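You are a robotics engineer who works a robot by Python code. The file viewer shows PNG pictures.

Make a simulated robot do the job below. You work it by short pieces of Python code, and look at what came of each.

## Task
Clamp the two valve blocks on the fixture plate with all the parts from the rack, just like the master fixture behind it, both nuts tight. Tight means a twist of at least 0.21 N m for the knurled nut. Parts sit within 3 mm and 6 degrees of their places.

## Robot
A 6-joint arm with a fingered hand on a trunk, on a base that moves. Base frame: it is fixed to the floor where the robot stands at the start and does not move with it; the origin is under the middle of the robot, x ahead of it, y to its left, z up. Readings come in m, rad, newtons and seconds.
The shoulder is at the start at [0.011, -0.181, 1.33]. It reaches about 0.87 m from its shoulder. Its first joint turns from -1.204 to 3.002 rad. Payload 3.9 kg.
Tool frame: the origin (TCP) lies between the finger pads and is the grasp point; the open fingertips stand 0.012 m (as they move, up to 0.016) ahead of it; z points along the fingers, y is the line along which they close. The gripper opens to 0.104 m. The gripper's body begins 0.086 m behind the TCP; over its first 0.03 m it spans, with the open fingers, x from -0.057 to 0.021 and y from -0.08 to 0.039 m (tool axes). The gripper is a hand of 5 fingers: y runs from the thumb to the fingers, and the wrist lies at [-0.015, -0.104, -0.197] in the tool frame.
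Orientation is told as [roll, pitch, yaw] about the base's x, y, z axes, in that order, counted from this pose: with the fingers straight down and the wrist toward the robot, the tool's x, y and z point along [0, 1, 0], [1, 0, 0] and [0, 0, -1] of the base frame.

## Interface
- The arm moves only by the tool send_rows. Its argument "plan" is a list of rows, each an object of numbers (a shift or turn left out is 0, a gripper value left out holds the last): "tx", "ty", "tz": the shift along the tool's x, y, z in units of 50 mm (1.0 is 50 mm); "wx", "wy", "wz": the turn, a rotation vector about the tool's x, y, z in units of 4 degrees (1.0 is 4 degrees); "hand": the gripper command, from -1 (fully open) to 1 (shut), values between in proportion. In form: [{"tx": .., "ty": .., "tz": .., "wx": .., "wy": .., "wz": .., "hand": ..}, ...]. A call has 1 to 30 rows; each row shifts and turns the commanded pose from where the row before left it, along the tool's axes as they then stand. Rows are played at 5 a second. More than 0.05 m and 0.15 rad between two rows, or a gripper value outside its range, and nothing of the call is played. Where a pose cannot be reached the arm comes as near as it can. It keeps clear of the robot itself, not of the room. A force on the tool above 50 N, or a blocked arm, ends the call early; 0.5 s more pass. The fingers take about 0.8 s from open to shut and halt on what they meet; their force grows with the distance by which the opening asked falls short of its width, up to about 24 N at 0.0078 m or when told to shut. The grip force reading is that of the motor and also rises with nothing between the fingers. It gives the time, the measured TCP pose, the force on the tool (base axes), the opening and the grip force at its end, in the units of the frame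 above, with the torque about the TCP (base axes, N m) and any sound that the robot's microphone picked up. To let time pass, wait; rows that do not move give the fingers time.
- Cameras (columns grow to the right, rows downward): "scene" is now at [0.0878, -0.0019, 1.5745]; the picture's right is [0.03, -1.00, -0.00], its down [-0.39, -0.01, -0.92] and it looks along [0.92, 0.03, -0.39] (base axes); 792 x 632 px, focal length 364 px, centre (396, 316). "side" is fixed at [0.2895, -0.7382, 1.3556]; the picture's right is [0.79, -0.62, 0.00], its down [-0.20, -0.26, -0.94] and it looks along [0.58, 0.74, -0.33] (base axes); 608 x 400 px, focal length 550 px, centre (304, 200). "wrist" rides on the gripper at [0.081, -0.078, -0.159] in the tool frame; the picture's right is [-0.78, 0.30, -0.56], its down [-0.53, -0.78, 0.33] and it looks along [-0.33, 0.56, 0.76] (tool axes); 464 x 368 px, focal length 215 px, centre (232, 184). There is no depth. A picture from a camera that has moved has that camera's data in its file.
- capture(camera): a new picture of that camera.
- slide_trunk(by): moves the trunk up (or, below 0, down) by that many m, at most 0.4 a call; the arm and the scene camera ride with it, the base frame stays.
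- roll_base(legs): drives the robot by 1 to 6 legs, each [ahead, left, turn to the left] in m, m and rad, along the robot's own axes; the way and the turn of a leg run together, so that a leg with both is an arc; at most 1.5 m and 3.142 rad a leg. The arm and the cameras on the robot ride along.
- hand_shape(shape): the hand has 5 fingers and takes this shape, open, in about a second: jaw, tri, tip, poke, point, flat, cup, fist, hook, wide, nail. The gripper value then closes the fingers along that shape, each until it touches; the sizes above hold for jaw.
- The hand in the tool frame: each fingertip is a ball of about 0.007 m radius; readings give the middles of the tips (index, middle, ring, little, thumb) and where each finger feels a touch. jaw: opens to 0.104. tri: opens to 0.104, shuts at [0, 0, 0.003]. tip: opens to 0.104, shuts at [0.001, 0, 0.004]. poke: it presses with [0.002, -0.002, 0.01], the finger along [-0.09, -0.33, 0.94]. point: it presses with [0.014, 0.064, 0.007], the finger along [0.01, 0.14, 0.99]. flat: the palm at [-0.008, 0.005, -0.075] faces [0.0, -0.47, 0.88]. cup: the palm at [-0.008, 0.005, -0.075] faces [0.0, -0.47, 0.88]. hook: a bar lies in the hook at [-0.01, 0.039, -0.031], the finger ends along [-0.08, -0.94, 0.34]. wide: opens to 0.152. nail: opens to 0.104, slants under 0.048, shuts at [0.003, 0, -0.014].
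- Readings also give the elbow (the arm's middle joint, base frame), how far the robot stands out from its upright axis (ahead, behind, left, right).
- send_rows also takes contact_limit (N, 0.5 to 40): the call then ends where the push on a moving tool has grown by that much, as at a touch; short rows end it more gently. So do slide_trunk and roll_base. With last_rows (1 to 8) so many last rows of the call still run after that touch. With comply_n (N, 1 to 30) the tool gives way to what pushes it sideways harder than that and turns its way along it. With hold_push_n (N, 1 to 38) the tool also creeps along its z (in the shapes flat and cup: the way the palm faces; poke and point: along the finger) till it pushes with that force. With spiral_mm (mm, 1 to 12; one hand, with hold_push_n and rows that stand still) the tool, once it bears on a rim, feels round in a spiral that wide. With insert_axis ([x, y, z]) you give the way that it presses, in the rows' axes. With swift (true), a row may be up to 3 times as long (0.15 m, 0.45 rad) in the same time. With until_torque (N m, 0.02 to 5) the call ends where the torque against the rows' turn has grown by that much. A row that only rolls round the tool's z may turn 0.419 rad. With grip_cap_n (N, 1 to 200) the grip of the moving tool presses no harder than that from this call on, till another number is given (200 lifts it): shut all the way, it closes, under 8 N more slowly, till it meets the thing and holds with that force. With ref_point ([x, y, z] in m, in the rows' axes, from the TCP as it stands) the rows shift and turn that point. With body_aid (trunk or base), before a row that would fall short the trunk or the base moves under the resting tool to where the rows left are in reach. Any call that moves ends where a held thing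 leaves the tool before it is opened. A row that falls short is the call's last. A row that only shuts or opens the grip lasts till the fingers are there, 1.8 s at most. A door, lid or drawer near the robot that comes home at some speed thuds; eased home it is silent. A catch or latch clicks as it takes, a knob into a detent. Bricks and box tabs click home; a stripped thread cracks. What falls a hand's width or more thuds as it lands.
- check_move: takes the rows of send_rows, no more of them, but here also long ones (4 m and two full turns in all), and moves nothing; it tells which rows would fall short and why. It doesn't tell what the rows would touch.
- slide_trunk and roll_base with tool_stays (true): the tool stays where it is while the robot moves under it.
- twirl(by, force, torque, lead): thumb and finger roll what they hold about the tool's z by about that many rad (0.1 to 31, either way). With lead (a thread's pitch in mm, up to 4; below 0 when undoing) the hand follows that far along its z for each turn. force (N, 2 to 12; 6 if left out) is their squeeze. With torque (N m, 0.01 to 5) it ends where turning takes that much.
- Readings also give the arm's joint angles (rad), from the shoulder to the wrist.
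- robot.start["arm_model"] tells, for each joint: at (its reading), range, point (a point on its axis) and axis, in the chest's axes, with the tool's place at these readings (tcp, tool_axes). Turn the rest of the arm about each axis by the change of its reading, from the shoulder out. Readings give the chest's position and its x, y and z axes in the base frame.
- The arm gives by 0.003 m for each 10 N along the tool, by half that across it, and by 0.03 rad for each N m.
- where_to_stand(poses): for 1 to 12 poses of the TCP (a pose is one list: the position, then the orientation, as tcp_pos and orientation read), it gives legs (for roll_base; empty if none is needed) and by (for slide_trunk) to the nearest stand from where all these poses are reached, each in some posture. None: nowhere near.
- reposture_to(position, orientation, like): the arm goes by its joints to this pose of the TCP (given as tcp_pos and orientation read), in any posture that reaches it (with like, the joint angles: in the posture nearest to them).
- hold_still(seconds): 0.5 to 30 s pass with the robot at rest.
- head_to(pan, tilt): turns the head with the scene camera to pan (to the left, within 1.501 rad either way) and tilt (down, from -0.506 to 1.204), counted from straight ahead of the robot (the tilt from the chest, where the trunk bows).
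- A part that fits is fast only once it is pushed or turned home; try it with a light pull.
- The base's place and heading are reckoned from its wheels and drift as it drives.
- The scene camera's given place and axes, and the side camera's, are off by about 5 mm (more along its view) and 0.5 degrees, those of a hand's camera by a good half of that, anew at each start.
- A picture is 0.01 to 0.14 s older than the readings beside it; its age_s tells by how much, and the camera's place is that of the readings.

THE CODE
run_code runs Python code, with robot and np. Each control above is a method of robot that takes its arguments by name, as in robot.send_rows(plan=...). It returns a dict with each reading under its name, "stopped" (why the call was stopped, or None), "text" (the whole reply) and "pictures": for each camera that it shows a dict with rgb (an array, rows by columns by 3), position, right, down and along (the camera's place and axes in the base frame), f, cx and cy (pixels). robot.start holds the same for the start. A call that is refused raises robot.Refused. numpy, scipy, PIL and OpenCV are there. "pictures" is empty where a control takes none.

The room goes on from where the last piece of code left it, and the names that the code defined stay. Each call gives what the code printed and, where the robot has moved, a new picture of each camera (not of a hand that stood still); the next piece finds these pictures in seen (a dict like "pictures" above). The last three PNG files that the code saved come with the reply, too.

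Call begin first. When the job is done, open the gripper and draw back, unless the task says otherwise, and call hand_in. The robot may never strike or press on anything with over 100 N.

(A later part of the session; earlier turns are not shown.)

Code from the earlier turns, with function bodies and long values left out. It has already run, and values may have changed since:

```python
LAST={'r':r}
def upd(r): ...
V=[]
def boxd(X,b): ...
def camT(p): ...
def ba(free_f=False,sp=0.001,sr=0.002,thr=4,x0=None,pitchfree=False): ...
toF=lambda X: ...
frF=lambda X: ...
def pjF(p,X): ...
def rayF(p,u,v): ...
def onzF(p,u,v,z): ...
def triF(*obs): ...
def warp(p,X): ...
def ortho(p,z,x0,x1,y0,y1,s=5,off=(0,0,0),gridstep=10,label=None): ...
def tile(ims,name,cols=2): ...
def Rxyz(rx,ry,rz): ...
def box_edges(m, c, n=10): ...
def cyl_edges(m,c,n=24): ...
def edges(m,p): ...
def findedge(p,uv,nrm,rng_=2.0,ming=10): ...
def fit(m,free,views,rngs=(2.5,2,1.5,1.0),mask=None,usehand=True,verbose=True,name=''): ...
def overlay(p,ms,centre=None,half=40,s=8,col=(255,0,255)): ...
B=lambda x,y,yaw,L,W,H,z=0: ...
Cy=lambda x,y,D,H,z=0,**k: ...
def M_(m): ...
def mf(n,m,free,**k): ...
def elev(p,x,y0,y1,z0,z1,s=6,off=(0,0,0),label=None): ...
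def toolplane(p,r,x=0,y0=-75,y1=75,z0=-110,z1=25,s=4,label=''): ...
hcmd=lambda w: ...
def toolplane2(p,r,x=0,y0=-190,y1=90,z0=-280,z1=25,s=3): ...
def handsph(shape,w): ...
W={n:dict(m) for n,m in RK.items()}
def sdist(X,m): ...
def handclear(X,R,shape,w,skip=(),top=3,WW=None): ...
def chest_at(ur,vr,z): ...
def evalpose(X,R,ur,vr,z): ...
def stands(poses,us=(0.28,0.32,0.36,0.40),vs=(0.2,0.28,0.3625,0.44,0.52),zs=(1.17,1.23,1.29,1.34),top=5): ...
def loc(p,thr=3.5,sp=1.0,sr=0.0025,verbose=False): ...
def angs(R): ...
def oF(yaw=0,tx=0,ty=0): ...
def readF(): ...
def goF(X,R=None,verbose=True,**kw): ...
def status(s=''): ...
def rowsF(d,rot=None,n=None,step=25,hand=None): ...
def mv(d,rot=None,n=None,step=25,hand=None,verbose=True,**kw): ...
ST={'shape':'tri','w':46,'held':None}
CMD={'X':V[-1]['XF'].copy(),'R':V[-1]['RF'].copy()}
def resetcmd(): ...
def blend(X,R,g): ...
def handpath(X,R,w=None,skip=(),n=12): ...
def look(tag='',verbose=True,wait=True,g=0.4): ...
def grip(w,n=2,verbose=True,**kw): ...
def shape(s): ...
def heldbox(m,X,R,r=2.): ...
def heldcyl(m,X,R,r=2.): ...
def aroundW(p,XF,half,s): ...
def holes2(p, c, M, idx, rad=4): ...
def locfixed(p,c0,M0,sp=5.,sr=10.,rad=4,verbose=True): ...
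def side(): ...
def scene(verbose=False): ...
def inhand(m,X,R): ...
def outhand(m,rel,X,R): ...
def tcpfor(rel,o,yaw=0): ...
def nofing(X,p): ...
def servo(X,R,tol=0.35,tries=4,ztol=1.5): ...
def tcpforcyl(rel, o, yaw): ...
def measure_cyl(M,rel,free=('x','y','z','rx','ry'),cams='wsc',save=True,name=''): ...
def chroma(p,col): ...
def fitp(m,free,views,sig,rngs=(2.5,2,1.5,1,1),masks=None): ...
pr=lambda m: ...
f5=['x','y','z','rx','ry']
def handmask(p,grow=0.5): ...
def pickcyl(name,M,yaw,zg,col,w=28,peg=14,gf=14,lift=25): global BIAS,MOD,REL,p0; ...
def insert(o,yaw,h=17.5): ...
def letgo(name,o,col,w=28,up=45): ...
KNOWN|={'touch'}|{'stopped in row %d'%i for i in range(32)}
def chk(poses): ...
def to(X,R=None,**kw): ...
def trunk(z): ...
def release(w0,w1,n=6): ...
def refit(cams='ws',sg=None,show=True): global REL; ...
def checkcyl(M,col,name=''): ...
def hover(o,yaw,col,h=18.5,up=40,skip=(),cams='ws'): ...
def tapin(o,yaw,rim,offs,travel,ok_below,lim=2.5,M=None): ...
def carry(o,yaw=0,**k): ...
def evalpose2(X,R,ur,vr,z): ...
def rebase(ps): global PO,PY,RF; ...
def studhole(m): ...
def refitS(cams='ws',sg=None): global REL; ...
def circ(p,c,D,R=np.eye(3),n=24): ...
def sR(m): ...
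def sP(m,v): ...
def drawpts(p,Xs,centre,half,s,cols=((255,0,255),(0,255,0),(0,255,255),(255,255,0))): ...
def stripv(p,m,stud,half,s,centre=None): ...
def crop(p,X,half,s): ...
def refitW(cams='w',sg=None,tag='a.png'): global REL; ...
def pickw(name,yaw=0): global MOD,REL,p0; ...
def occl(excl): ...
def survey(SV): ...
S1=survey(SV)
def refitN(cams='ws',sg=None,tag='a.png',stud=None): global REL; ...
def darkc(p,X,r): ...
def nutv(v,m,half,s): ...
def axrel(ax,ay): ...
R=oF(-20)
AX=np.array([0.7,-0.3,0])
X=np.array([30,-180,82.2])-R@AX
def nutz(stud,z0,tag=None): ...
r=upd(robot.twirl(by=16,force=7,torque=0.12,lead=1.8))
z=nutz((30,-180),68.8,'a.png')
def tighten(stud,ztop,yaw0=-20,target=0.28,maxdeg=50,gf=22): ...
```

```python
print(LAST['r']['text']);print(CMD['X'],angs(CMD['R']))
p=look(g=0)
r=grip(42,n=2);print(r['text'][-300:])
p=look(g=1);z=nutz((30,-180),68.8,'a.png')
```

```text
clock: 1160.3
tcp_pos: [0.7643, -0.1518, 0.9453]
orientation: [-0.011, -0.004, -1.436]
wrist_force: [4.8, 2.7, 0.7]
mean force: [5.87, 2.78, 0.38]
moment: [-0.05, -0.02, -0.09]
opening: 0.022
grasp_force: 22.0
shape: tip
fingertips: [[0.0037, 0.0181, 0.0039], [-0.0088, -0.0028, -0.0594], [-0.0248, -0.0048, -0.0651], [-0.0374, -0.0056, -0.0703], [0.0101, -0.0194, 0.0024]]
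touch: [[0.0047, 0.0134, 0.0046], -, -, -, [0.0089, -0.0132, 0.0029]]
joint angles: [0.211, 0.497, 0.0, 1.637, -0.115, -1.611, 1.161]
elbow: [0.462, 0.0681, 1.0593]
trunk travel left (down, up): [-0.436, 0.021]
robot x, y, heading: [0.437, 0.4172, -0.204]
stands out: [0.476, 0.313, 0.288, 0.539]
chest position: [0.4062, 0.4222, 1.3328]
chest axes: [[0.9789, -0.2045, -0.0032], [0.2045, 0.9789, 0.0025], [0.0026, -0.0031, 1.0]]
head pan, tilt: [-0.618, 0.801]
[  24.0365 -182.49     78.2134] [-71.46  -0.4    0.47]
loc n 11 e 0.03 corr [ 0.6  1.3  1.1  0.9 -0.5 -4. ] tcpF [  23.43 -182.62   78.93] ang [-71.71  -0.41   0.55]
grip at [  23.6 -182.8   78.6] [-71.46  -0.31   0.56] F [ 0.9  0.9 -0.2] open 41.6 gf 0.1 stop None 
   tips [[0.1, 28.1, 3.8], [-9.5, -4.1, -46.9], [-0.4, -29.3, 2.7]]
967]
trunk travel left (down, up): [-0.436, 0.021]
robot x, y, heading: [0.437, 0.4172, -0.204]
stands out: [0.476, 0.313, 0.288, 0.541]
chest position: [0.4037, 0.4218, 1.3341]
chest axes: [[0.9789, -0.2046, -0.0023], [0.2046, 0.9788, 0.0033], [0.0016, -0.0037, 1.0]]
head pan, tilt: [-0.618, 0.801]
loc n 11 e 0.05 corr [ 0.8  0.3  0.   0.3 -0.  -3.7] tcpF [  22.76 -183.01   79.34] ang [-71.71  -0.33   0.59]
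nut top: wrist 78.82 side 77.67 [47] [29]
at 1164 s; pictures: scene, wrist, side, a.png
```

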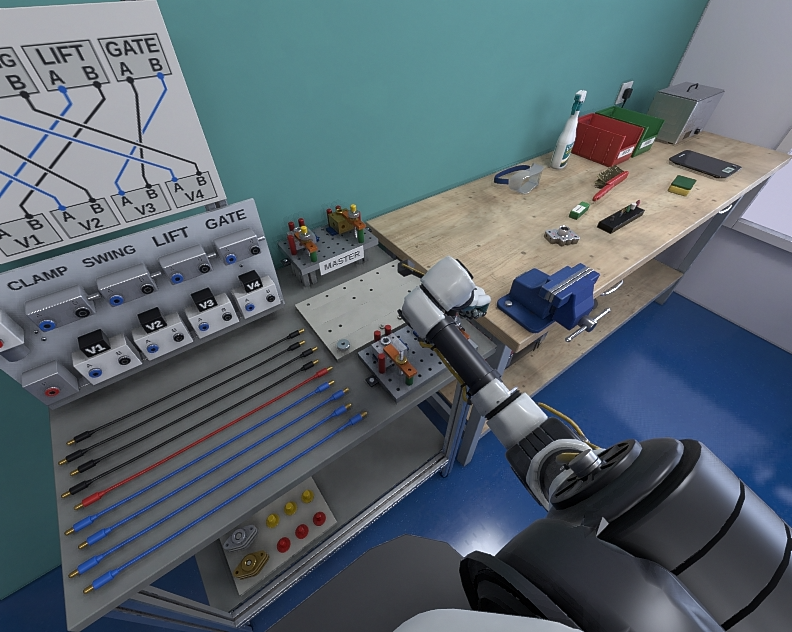

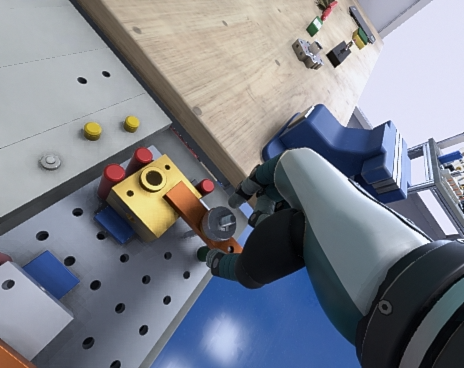

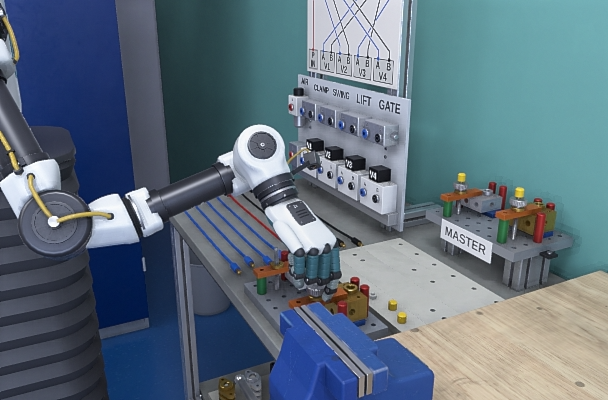

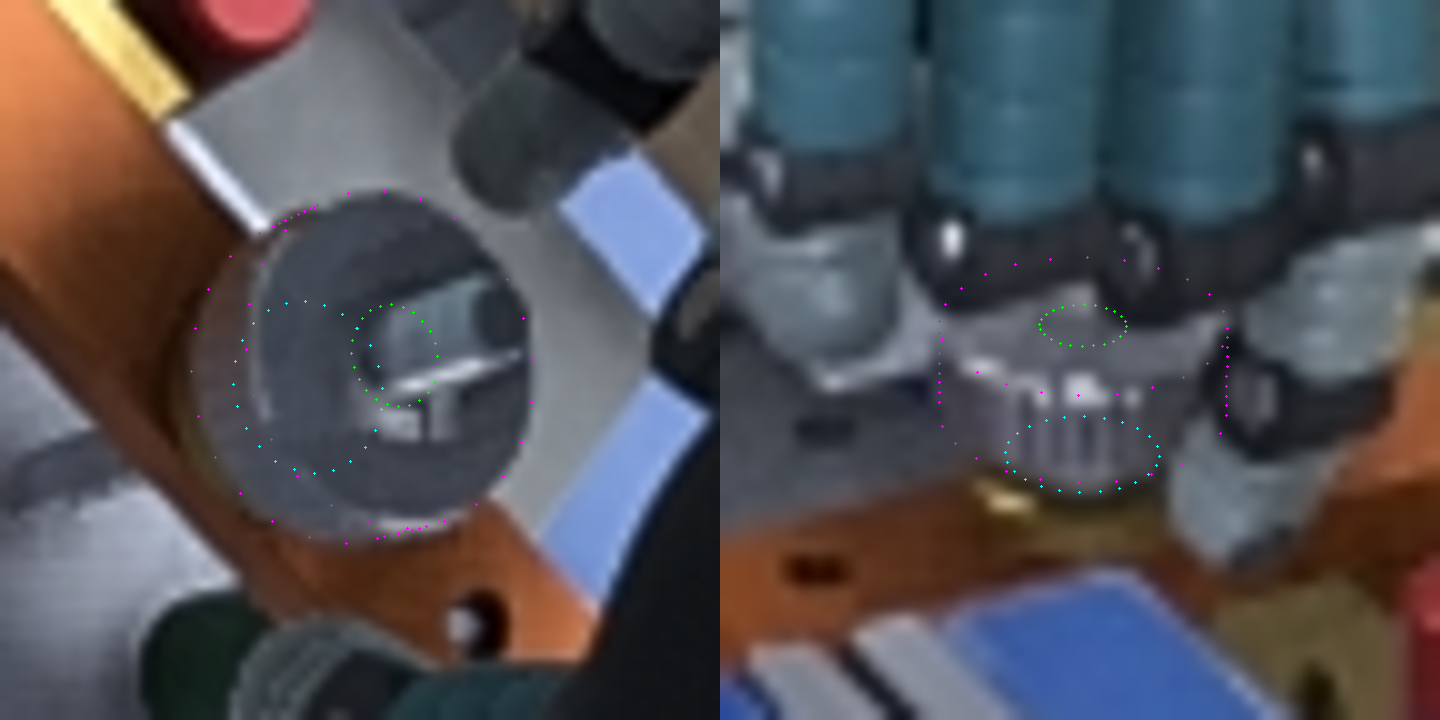

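```python
W['nutR']=Cy(30,-180,30,15,63.8)
ST['w']=42
to([29,-181,80],chk=False,verbose=False)
to([30,-180,125],oF(-60),step=6,chk=False,contact_limit=6)
look(g=0.7)
to([120,-90,130],oF(-30),step=15,verbose=False)
k='nut0';X=np.array([W[k]['x'],W[k]['y'],12.]);R=oF(-25)
X=X-R@np.array([0.5,-0.3,0]);print(handclear(X,R,'tip',41,skip=('rack',k)))
to(X+[0,0,85],R,w=41,step=15,verbose=False)
to(X+[0,0,25],R,step=12);p=servo(X+[0,0,25],R,tol=0.7,tries=2)
m=fitp(S1[k],['x','y'],[p],dict(x=2,y=2),masks=handmask(p));print(pr(m))
to(X+[0,0,3],R,step=6,skip=('rack',k));p=servo(X+[0,0,3],R,tol=0.5)
ps=side()
tile([overlay(p,[S1[k]],half=45,s=8),overlay(ps,[S1[k]],half=24,s=15)],'a.png',2)
```

```text
to [  30. -180.  125.] m=False clear=None at [  27.5 -182.1  124.9] [-59.6   -0.07   0.23] F [ 0.3 -0.7 -0.6] open 41.6 gf 0.1 stop None 
loc n 14 e 0.05 corr [-1.4 -1.9 -0.1  1.7 -2.6 -2.1] tcpF [  26.94 -181.1   125.05] ang [-59.72   0.01   0.04]
[(25.0, 'plate', 'thumb'), (29.9, 'pin0', 'little'), (39.9, 'alu', 'little')]
to [170.2  34.1  37. ] m=0.41 clear=(16.9, 'nut0', 'index') at [168.6  33.8  34.9] [-24.65  -0.28   0.07] F [-0.2 -0.7 -0.1] open 40.7 gf 0.0 stop None 
servo 1 err [0.11 0.28 0.68] n 12 cmd-X [-0.02  0.08 -0.01]
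{'x': 170.55, 'y': 34.76, 'z': 13.09, 'D': 29.44, 'H': 0.1, '_n': [22]}
to [170.2  34.1  15. ] m=0.41 clear=(26.0, 'plate', 'thumb') at [170.4  34.8  15. ] [-25.22  -0.16   0.2 ] F [ 0.1 -0.6  0.3] open 40.7 gf 0.0 stop None 
servo 3 err [-0.05 -0.22 -0.47] n 11 cmd-X [-0.1   0.12 -0.1 ]
at 1181 s; pictures: scene, wrist, side, a.png
```

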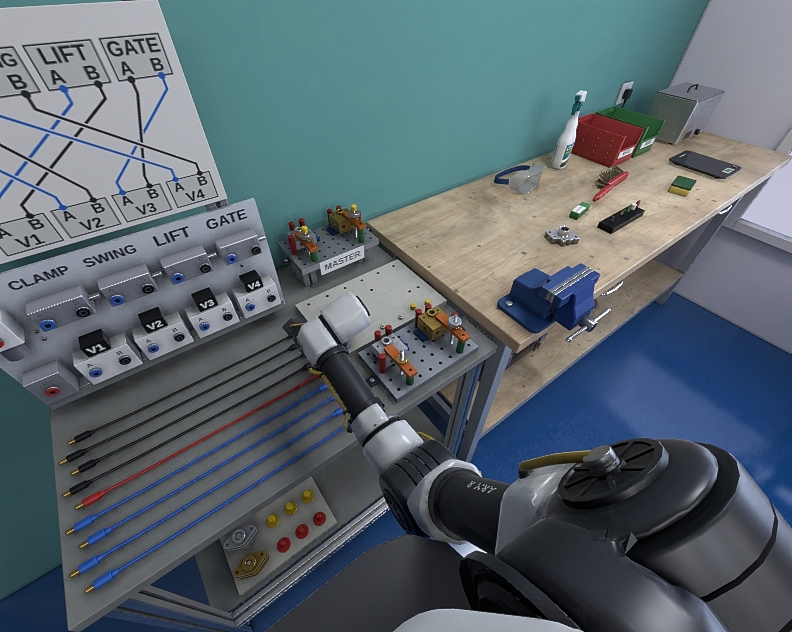

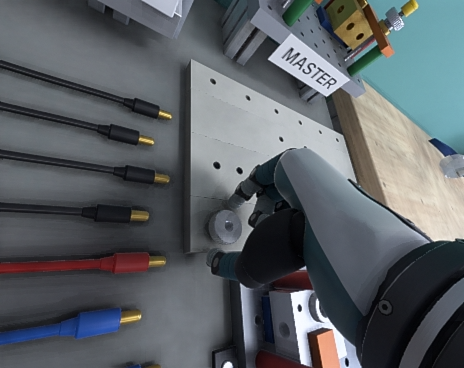

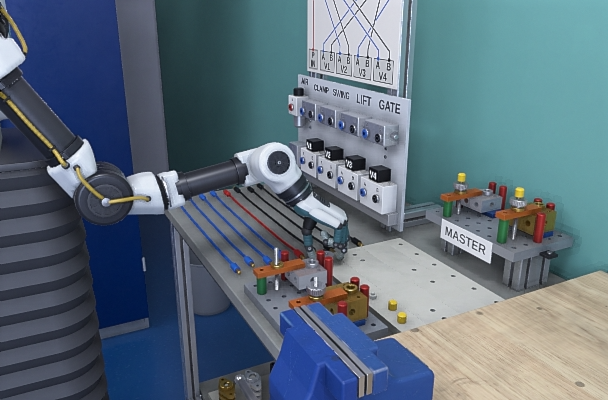

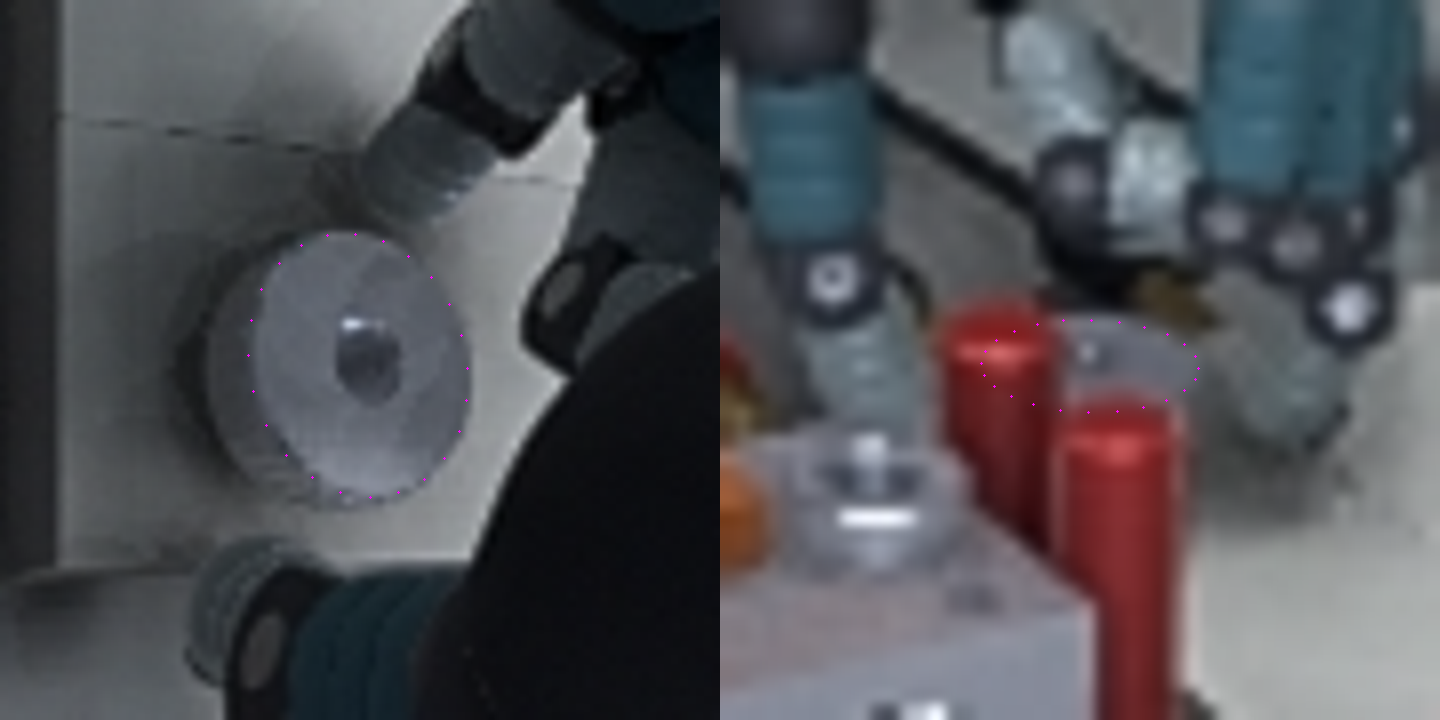

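```python
r=to(X+[0,0,0.2],R,chk=False,step=1.5,contact_limit=3);print(r.get('touch'))
p=look(g=0)
r=grip(0,n=6,grip_cap_n=12);print(r.get('touch'))
p0=look(g=0)
MOD=dict(D=29.8,H=10.,x=170.4,y=34.75,z=3.0);REL=inhand(MOD,p0['XF'],p0['RF']);print(REL[0])
assert r['opening']>0.02
r=to(CMD['X']+[0,0,10],chk=False,step=1.5,contact_limit=6);print(r.get('touch'))
del W['nut0'];p=look()
m=outhand(MOD,REL,p['XF'],p['RF']);ST['held']=heldcyl(Cy(m['x'],m['y'],30,15,m['z']-5),p['XF'],p['RF'])
to(CMD['X']+[0,0,80],step=8,skip=('rack','plate'),verbose=False)
to([150,-170,115],oF(-20),step=15)
p=look();ps=side()
m0=outhand(MOD,REL,p['XF'],p['RF'])
for vs in ([p],[ps],[p,ps]):
    mm=fitp(m0,f5,vs,dict(x=1.5,y=1.5,z=1.0,rx=6,ry=6),rngs=(2.5,2,1.5,1,1),masks=handmask(p));rel=inhand(mm,p['XF'],p['RF']);print(pr(mm),np.round(np.degrees(-rel[1][:2,2]),1),rel[0])
tile([nutv(p,mm,36,10),nutv(ps,mm,24,15),crop(p,sP(mm,[0,0,5]),36,10),crop(ps,sP(mm,[0,0,5]),24,15)],'a.png',2)
```

```text
to [170.2  34.1  12.2] m=False clear=None at [169.7  33.8  11. ] [-25.28  -0.36  -0.08] F [-0.2 -0.5 -0.3] open 40.3 gf 0.1 stop None 
[[0.0021, 0.0305, 0.0118], None, None, None, None]
loc n 11 e 0.05 corr [ 0.1 -0.9  0.6  1.   2.2 -1.6] tcpF [170.51  33.54  12.4 ] ang [-25.21  -0.33  -0.05]
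grip at [170.2  34.4  11.3] [-25.28  -0.25  -0.13] F [0.1 0.1 1.4] open 24.3 gf 12.1 stop None 
   tips [[0.6, 18.0, 3.7], [-7.8, -3.4, -57.3], [0.7, -20.1, 2.4]]
[[0.0005, 0.0145, 0.0048], None, None, None, [0.0017, -0.0151, 0.0032]]
loc n 12 e 0.07 corr [-1.2 -0.6  1.6 -1.   3.6 -2.5] tcpF [170.35  34.71  12.39] ang [-25.18  -0.36  -0.07]
[ 0.1066 -0.0039  9.3932]
to [170.1  34.1  22. ] m=False clear=None at [170.9  33.6  21.1] [-25.28  -0.36  -0.08] F [ 0.9 -0.  -0.7] open 24.2 gf 12.1 stop None 
[[-0.0011, 0.0142, 0.0051], None, None, None, [0.0009, -0.0152, 0.0031]]
loc n 12 e 0.05 corr [ 0.  -0.1  0.4 -0.5 -0.  -0.1] tcpF [170.49  33.51  21.32] ang [-25.26  -0.3   -0.17]
to [ 150. -170.  115.] m=0.48 clear=(43.4, 'pin0', 'held') at [ 149.4 -168.7  114.6] [-20.13  -0.03   0.07] F [ 0.2 -0.1 -0.4] open 22.9 gf 11.8 stop None 
loc n 22 e 0.05 corr [ 0.5 -1.2  1.   0.3  2.  -4.2] tcpF [ 149.19 -170.2   115.28] ang [-20.25  -0.03   0.18]
{'x': 148.87, 'y': -169.58, 'z': 105.97, 'rx': 2.14, 'ry': -0.05, 'D': 29.8, 'H': 10.0, '_n': [31]} [ 2.1 -0.5] [ 0.4809 -0.4883  9.3077]
{'x': 148.33, 'y': -168.93, 'z': 106.3, 'rx': 1.3, 'ry': 0.4, 'D': 29.8, 'H': 10.0, '_n': [33]} [ 1.2 -0.7] [ 0.9045 -1.2176  8.9828]
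{'x': 148.51, 'y': -169.14, 'z': 106.62, 'rx': 2.24, 'ry': 0.45, 'D': 29.8, 'H': 10.0, '_n': [31, 33]} [ 2. -1.] [ 0.7717 -0.9753  8.6591]
at 1194 s; pictures: scene, wrist, side, a.png
```

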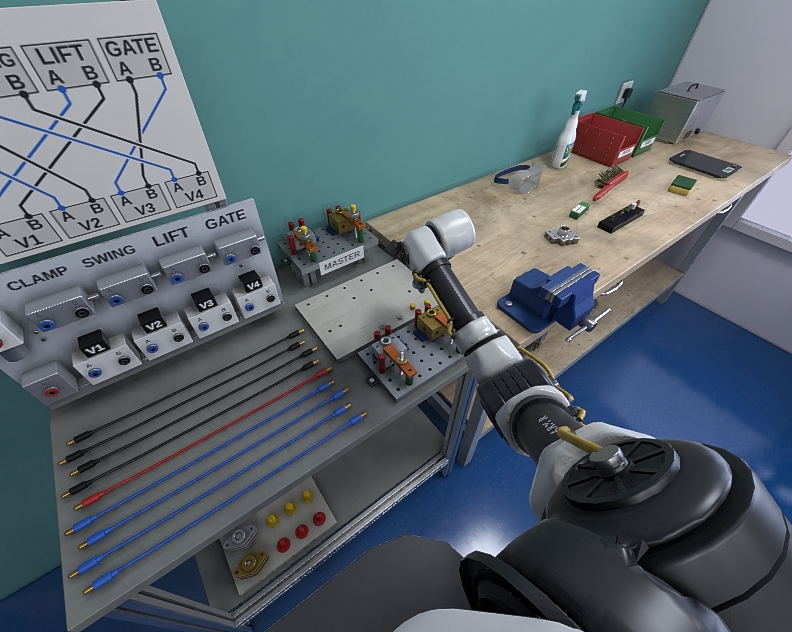

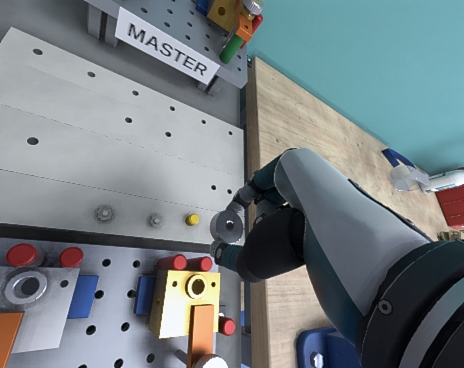

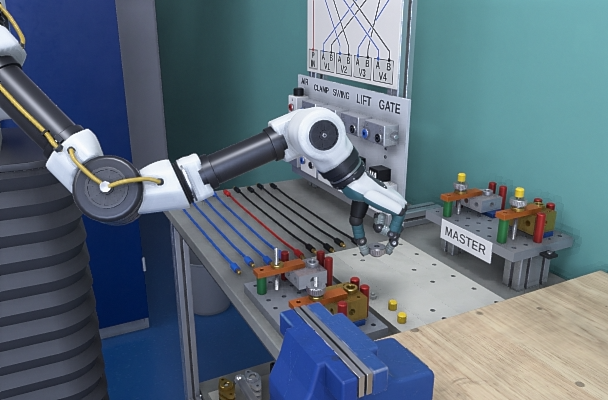

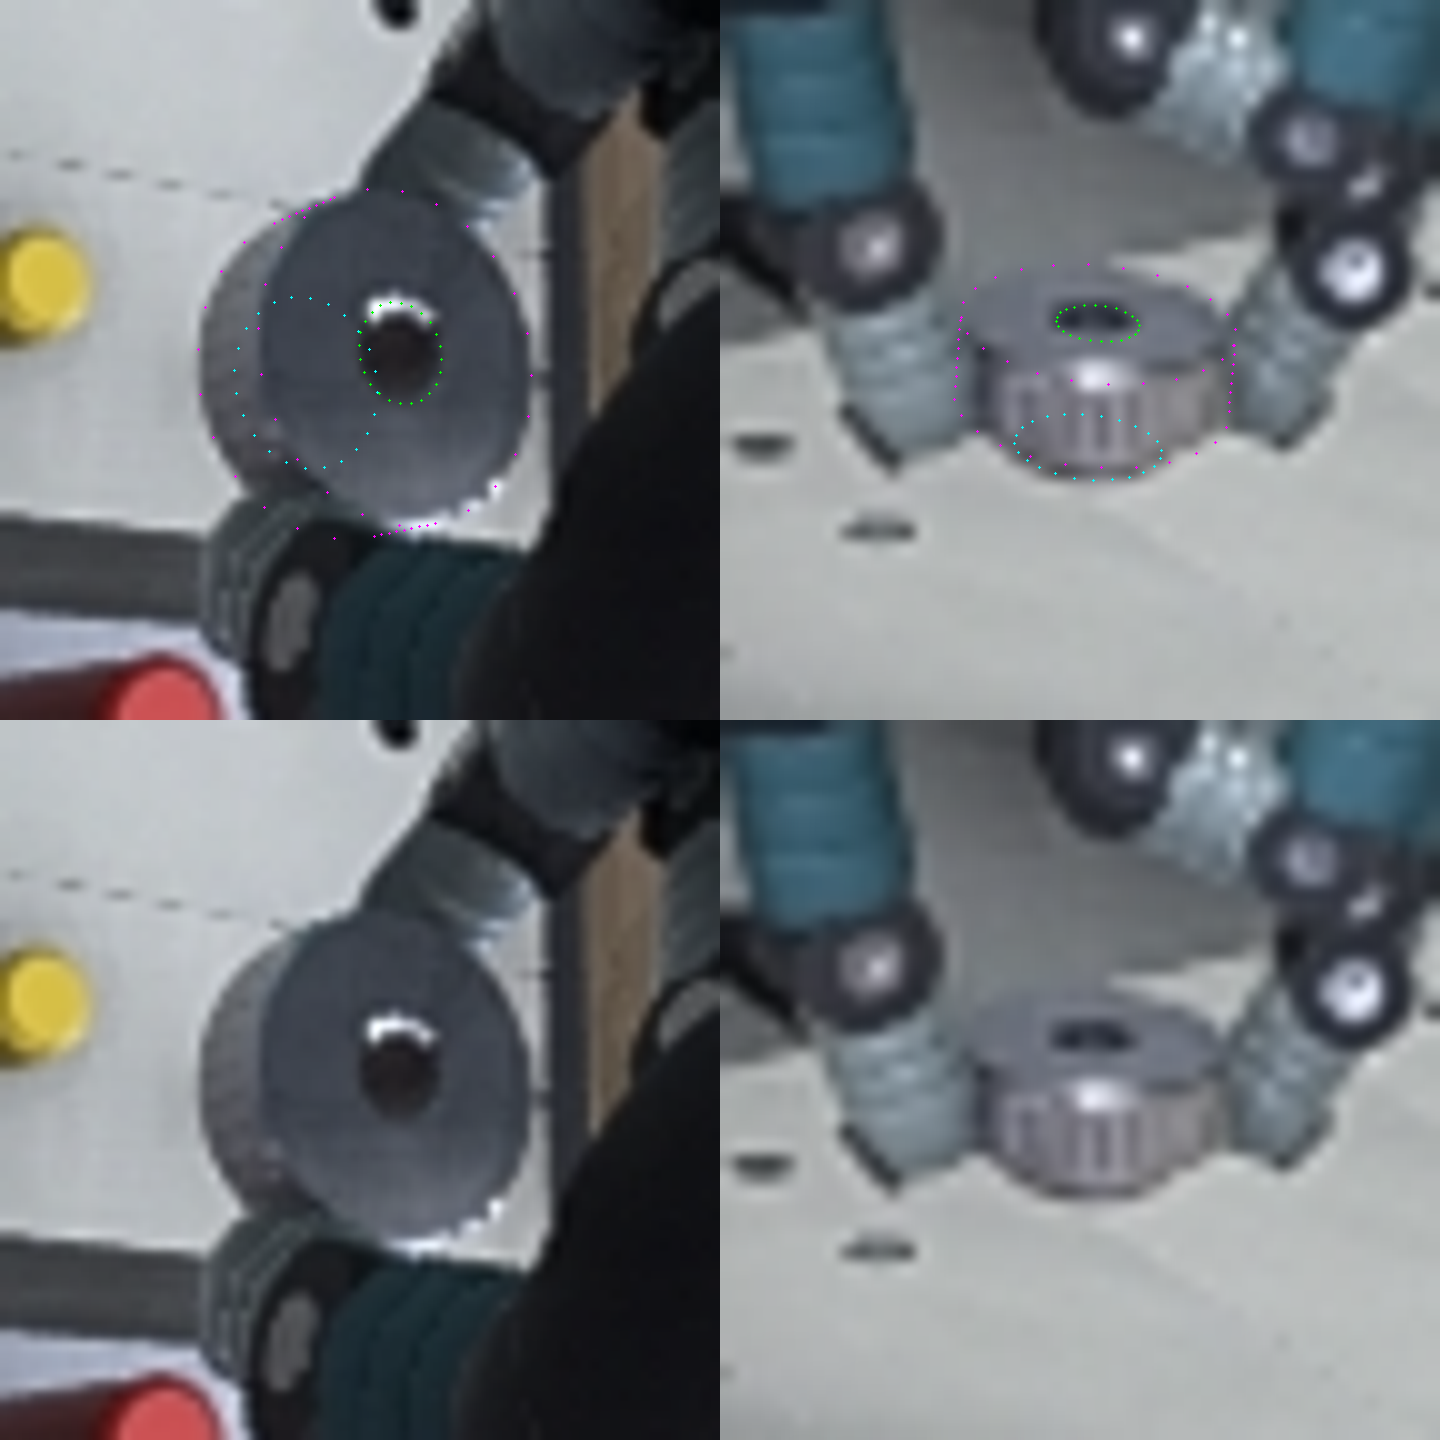

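```python
m0=outhand(MOD,(np.array([0.6,-0.7,8.9]),axrel(1.0,-0.4)),p['XF'],p['RF'])
mm=fitp(m0,['x','y','z'],[p,ps],dict(x=1.5,y=1.5,z=1.0),rngs=(2,1.5,1,1),masks=handmask(p));REL=inhand(mm,p['XF'],p['RF']);print(pr(mm),REL[0])
to([90,-70,122],oF(-25),step=15,verbose=False)
X,R=tcpforcyl(REL,[30,-30,90.5],-25);print(X,angs(R))
to(X+[0,0,16],R,step=12,skip=('studL',));look(verbose=False)
to(X,R,step=4,skip=('studL',),verbose=False)
p=servo(X,R,tol=0.3)
r=to(CMD['X']+[0,0,-14],chk=False,step=1.0,contact_limit=2)
p=look(g=0);ps=side();m=outhand(MOD,REL,p['XF'],p['RF']);print(pr(m),'hub',sP(m,[0,0,-5]))
tile([nutv(p,m,36,10),nutv(ps,m,24,15)],'a.png',2)
```

```text
{'x': 148.6, 'y': -169.34, 'z': 106.53, 'rx': 1.04, 'ry': 0.21, 'D': 29.8, 'H': 10.0, '_n': [31, 33]} [ 0.6145 -0.8276  8.7495]
[ 30.5001 -30.7431  99.2643] [-25.    -1.07   0.06]
to [ 30.5 -30.7 115.3] m=0.44 clear=(49.7, 'washL', 'held') at [ 29.6 -32.7 113.6] [-24.82  -0.85   0.2 ] F [-0.5 -0.5 -0.4] open 23.1 gf 11.6 stop None 
servo 3 err [-0.19 -0.19  0.35] n 12 cmd-X [-0.04 -0.12 -0.04]
to [ 30.5 -30.9  85.2] m=False clear=None at [ 31.5 -30.2  85.1] [-24.94  -0.8    0.31] F [-0.6 -0.4 -0.3] open 24.1 gf 12.0 stop None 
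loc n 12 e 0.07 corr [-0.4 -0.   0.9 -0.1 -0.8 -1.7] tcpF [ 30.72 -30.24  84.94] ang [-24.98  -0.81   0.11]
{'x': 30.21, 'y': -29.46, 'z': 76.18, 'rx': 0.26, 'ry': 0.05, 'D': 29.8, 'H': 10.0} hub [ 30.2074 -29.4321  71.1753]
at 1207 s; pictures: scene, wrist, side, a.png
```

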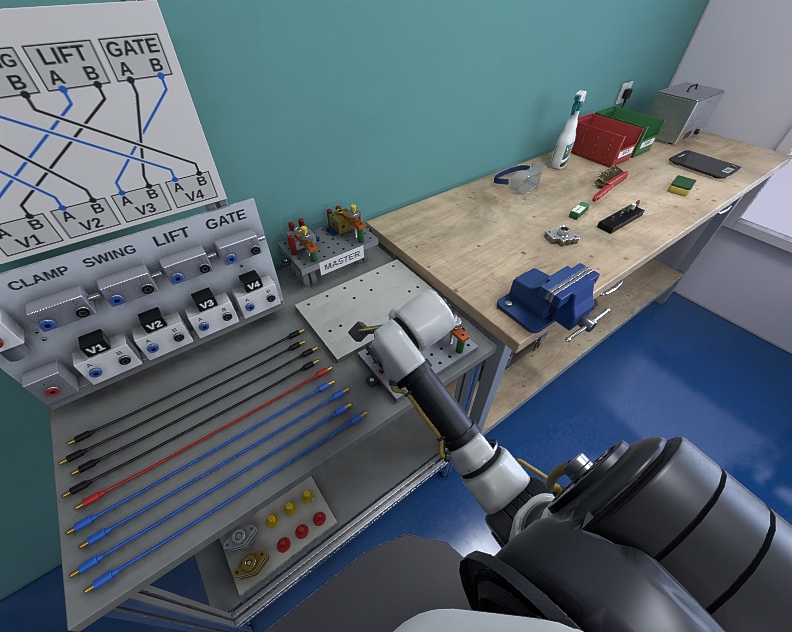

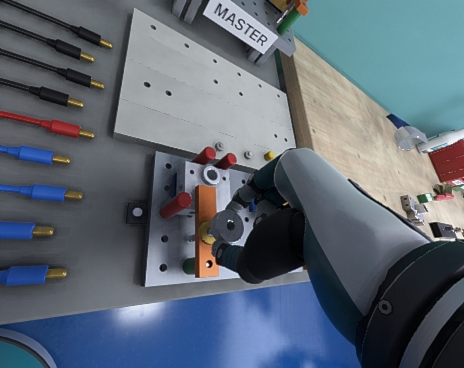

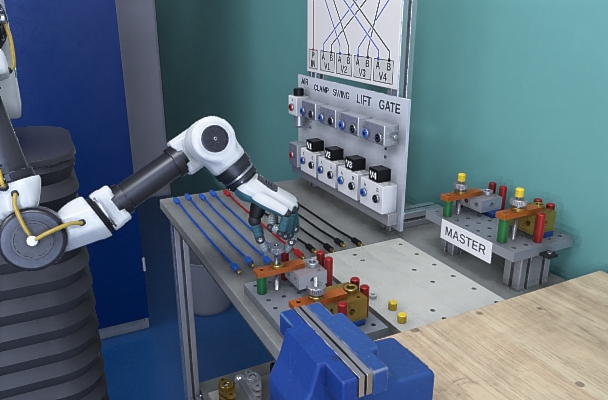

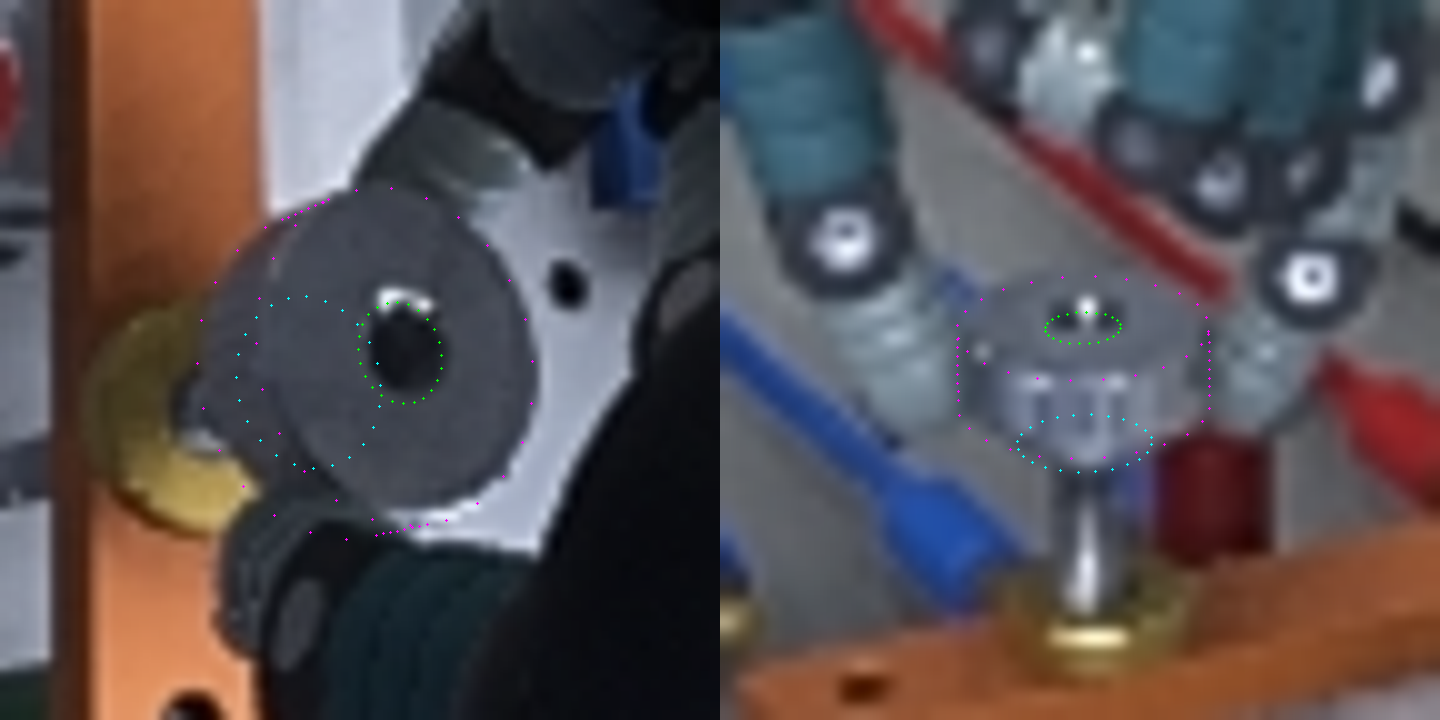

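```python
r=to(CMD['X']+[0,-0.3,-17],chk=False,step=1.0,contact_limit=2.5)
p=look(g=0);m=outhand(MOD,REL,p['XF'],p['RF']);print(pr(m),'hub',sP(m,[0,0,-5]))
assert m['z']<64
CMD['X'],CMD['R']=p['XF'].copy(),p['RF'].copy()
release(24,37)
R=oF(-20)
X=np.array([30,-30,70.2])-R@AX
print(handclear(X,R,'tip',38,top=4),handclear(X-[0,0,5],oF(-55),'tip',38,top=4),chk([(X,R),(X-[0,0,5],oF(-20)),(X-[0,0,5],oF(-50)),(X-[0,0,5],oF(-80))])['text'][:100])
look(g=1,verbose=False)
to(X,R,chk=False);p=servo(X,R,tol=0.35)
z=nutz((30,-30),61.7,'a.png')
```

```text
to [ 30.6 -31.1  68.2] m=False clear=None at [ 29.9 -31.   69.1] [-24.94  -0.78   0.23] F [-0.1 -2.2 -1. ] open 24.1 gf 12.1 stop stopped in row 17: the force on the tool changed by as much as was asked; the commanded pose now lies on the row's line, as far along as the tool got 
loc n 12 e 0.05 corr [-0.6  0.3  0.4 -1.4 -1.3 -1.8] tcpF [ 30.15 -30.89  70.34] ang [-24.99  -0.87   0.07]
{'x': 29.65, 'y': -30.12, 'z': 61.58, 'rx': 0.2, 'ry': 0.0, 'D': 29.8, 'H': 10.0} hub [ 29.6464 -30.1026  56.5812]
release at [ 30.  -30.7  69.5] [-24.94  -0.78   0.23] F [ 0.1 -0.4 -0.1] open 35.4 gf 0.0 stop None 
[(14.0, 'washL', 'index'), (14.4, 'strapL', 'index'), (15.3, 'studL', 'thumb'), (18.7, 'gL', 'thumb')] [(10.3, 'washL', 'thumb'), (11.7, 'studL', 'middleC'), (12.4, 'strapL', 'thumb'), (19.8, 'gL', 'thumb')] every row is in reach
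fingertips at the last pose, as now bent (base frame): [[0.798, -0.03, 0.929],
to [ 30.  -30.8  70.2] m=False clear=None at [ 31.  -29.9  69.8] [-20.07  -0.16   0.06] F [-0.8  0.1  0.1] open 35.4 gf 0.0 stop None 
servo 1 err [ 0.01 -0.1  -0.23] n 12 cmd-X [ 0.08 -0.15  0.02]
nut top: wrist 71.33 side 71.85 [35] [47]
at 1216 s; pictures: scene, wrist, side, a.png
```

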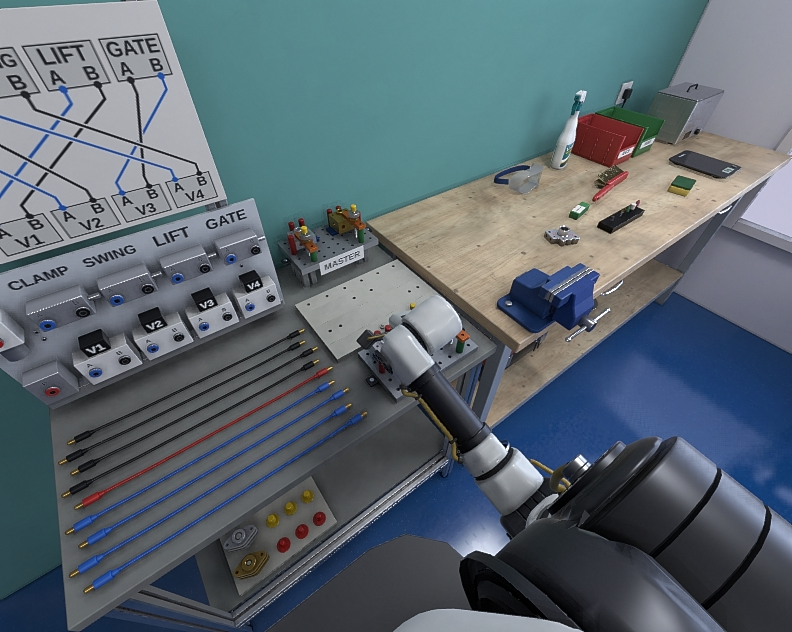

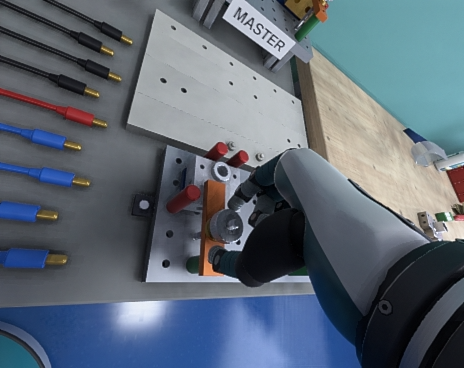

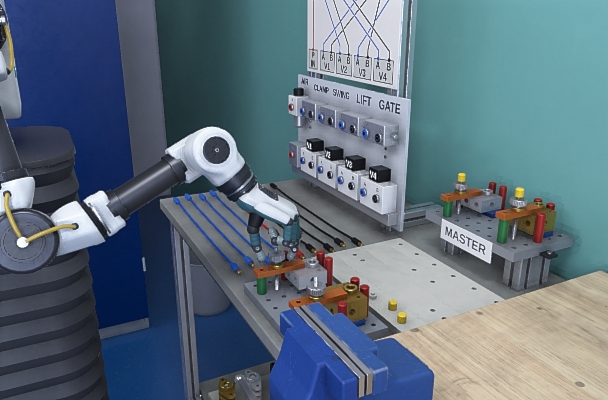

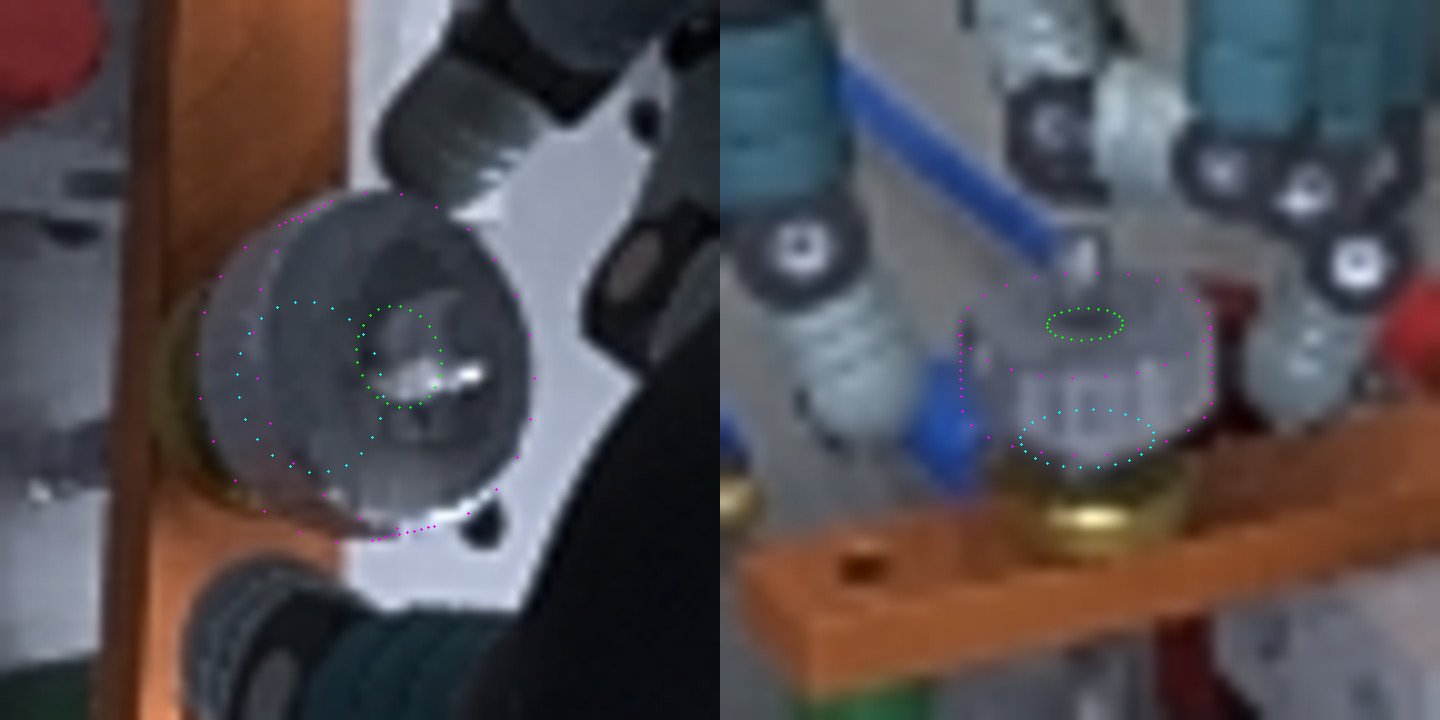

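```python
r=upd(robot.twirl(by=6.28,force=6,torque=0.12,lead=1.7));print(r['text'][-160:])
p=look(g=1);z=nutz((30,-30),z-1.7)
if not r['stopped']:
    r=upd(robot.twirl(by=16,force=7,torque=0.12,lead=1.7));print(r['text'])
    p=look(g=1);z=nutz((30,-30),56.9,'a.png')
```

```text
337]
chest axes: [[0.9788, -0.2046, -0.002], [0.2046, 0.9788, 0.0028], [0.0014, -0.0031, 1.0]]
head pan, tilt: [-0.618, 0.801]
fingers rolled: 6.266
strokes: 10
loc n 11 e 0.04 corr [ 0.2  1.1  0.4 -1.7 -1.3 -1.4] tcpF [ 29.83 -30.83  69.32] ang [-20.22  -0.04  -0.13]
nut top: wrist 69.87 side 69.98 [40] [48]
clock: 1297.8
tcp_pos: [0.7964, -0.0043, 0.9339]
orientation: [0.002, -0.002, -1.408]
wrist_force: [0.7, -0.3, -0.1]
mean force: [-0.12, -0.08, 0.03]
moment: [-0.01, 0.01, 0.0]
opening: 0.0371
grasp_force: 0.2
shape: tip
fingertips: [[0.0003, 0.0249, 0.0045], [-0.0088, -0.005, -0.0468], [-0.0248, -0.0073, -0.0558], [-0.0361, -0.0078, -0.0618], [-0.0001, -0.0263, 0.0031]]
joint angles: [0.215, 0.045, 0.0, 1.73, -0.557, -1.66, 1.066]
elbow: [0.4979, 0.2052, 1.0189]
trunk travel left (down, up): [-0.436, 0.021]
robot x, y, heading: [0.437, 0.4172, -0.204]
stands out: [0.479, 0.313, 0.288, 0.389]
chest position: [0.4047, 0.4223, 1.3326]
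chest axes: [[0.9788, -0.2046, -0.0023], [0.2046, 0.9788, 0.0023], [0.0018, -0.0027, 1.0]]
head pan, tilt: [-0.618, 0.801]
fingers rolled: 13.579
strokes: 21
stopped: the twist at the wrist rose to the torque asked for
loc n 6 e 0.04 corr [-0.8  0.5 -0.3 -0.7 -4.8 -0.9] tcpF [ 28.87 -31.51  66.06] ang [-69.96   0.04  -0.43]
nut top: wrist 66.80 side 67.35 [41] [37]
at 1298 s; pictures: scene, wrist, side, a.png
```

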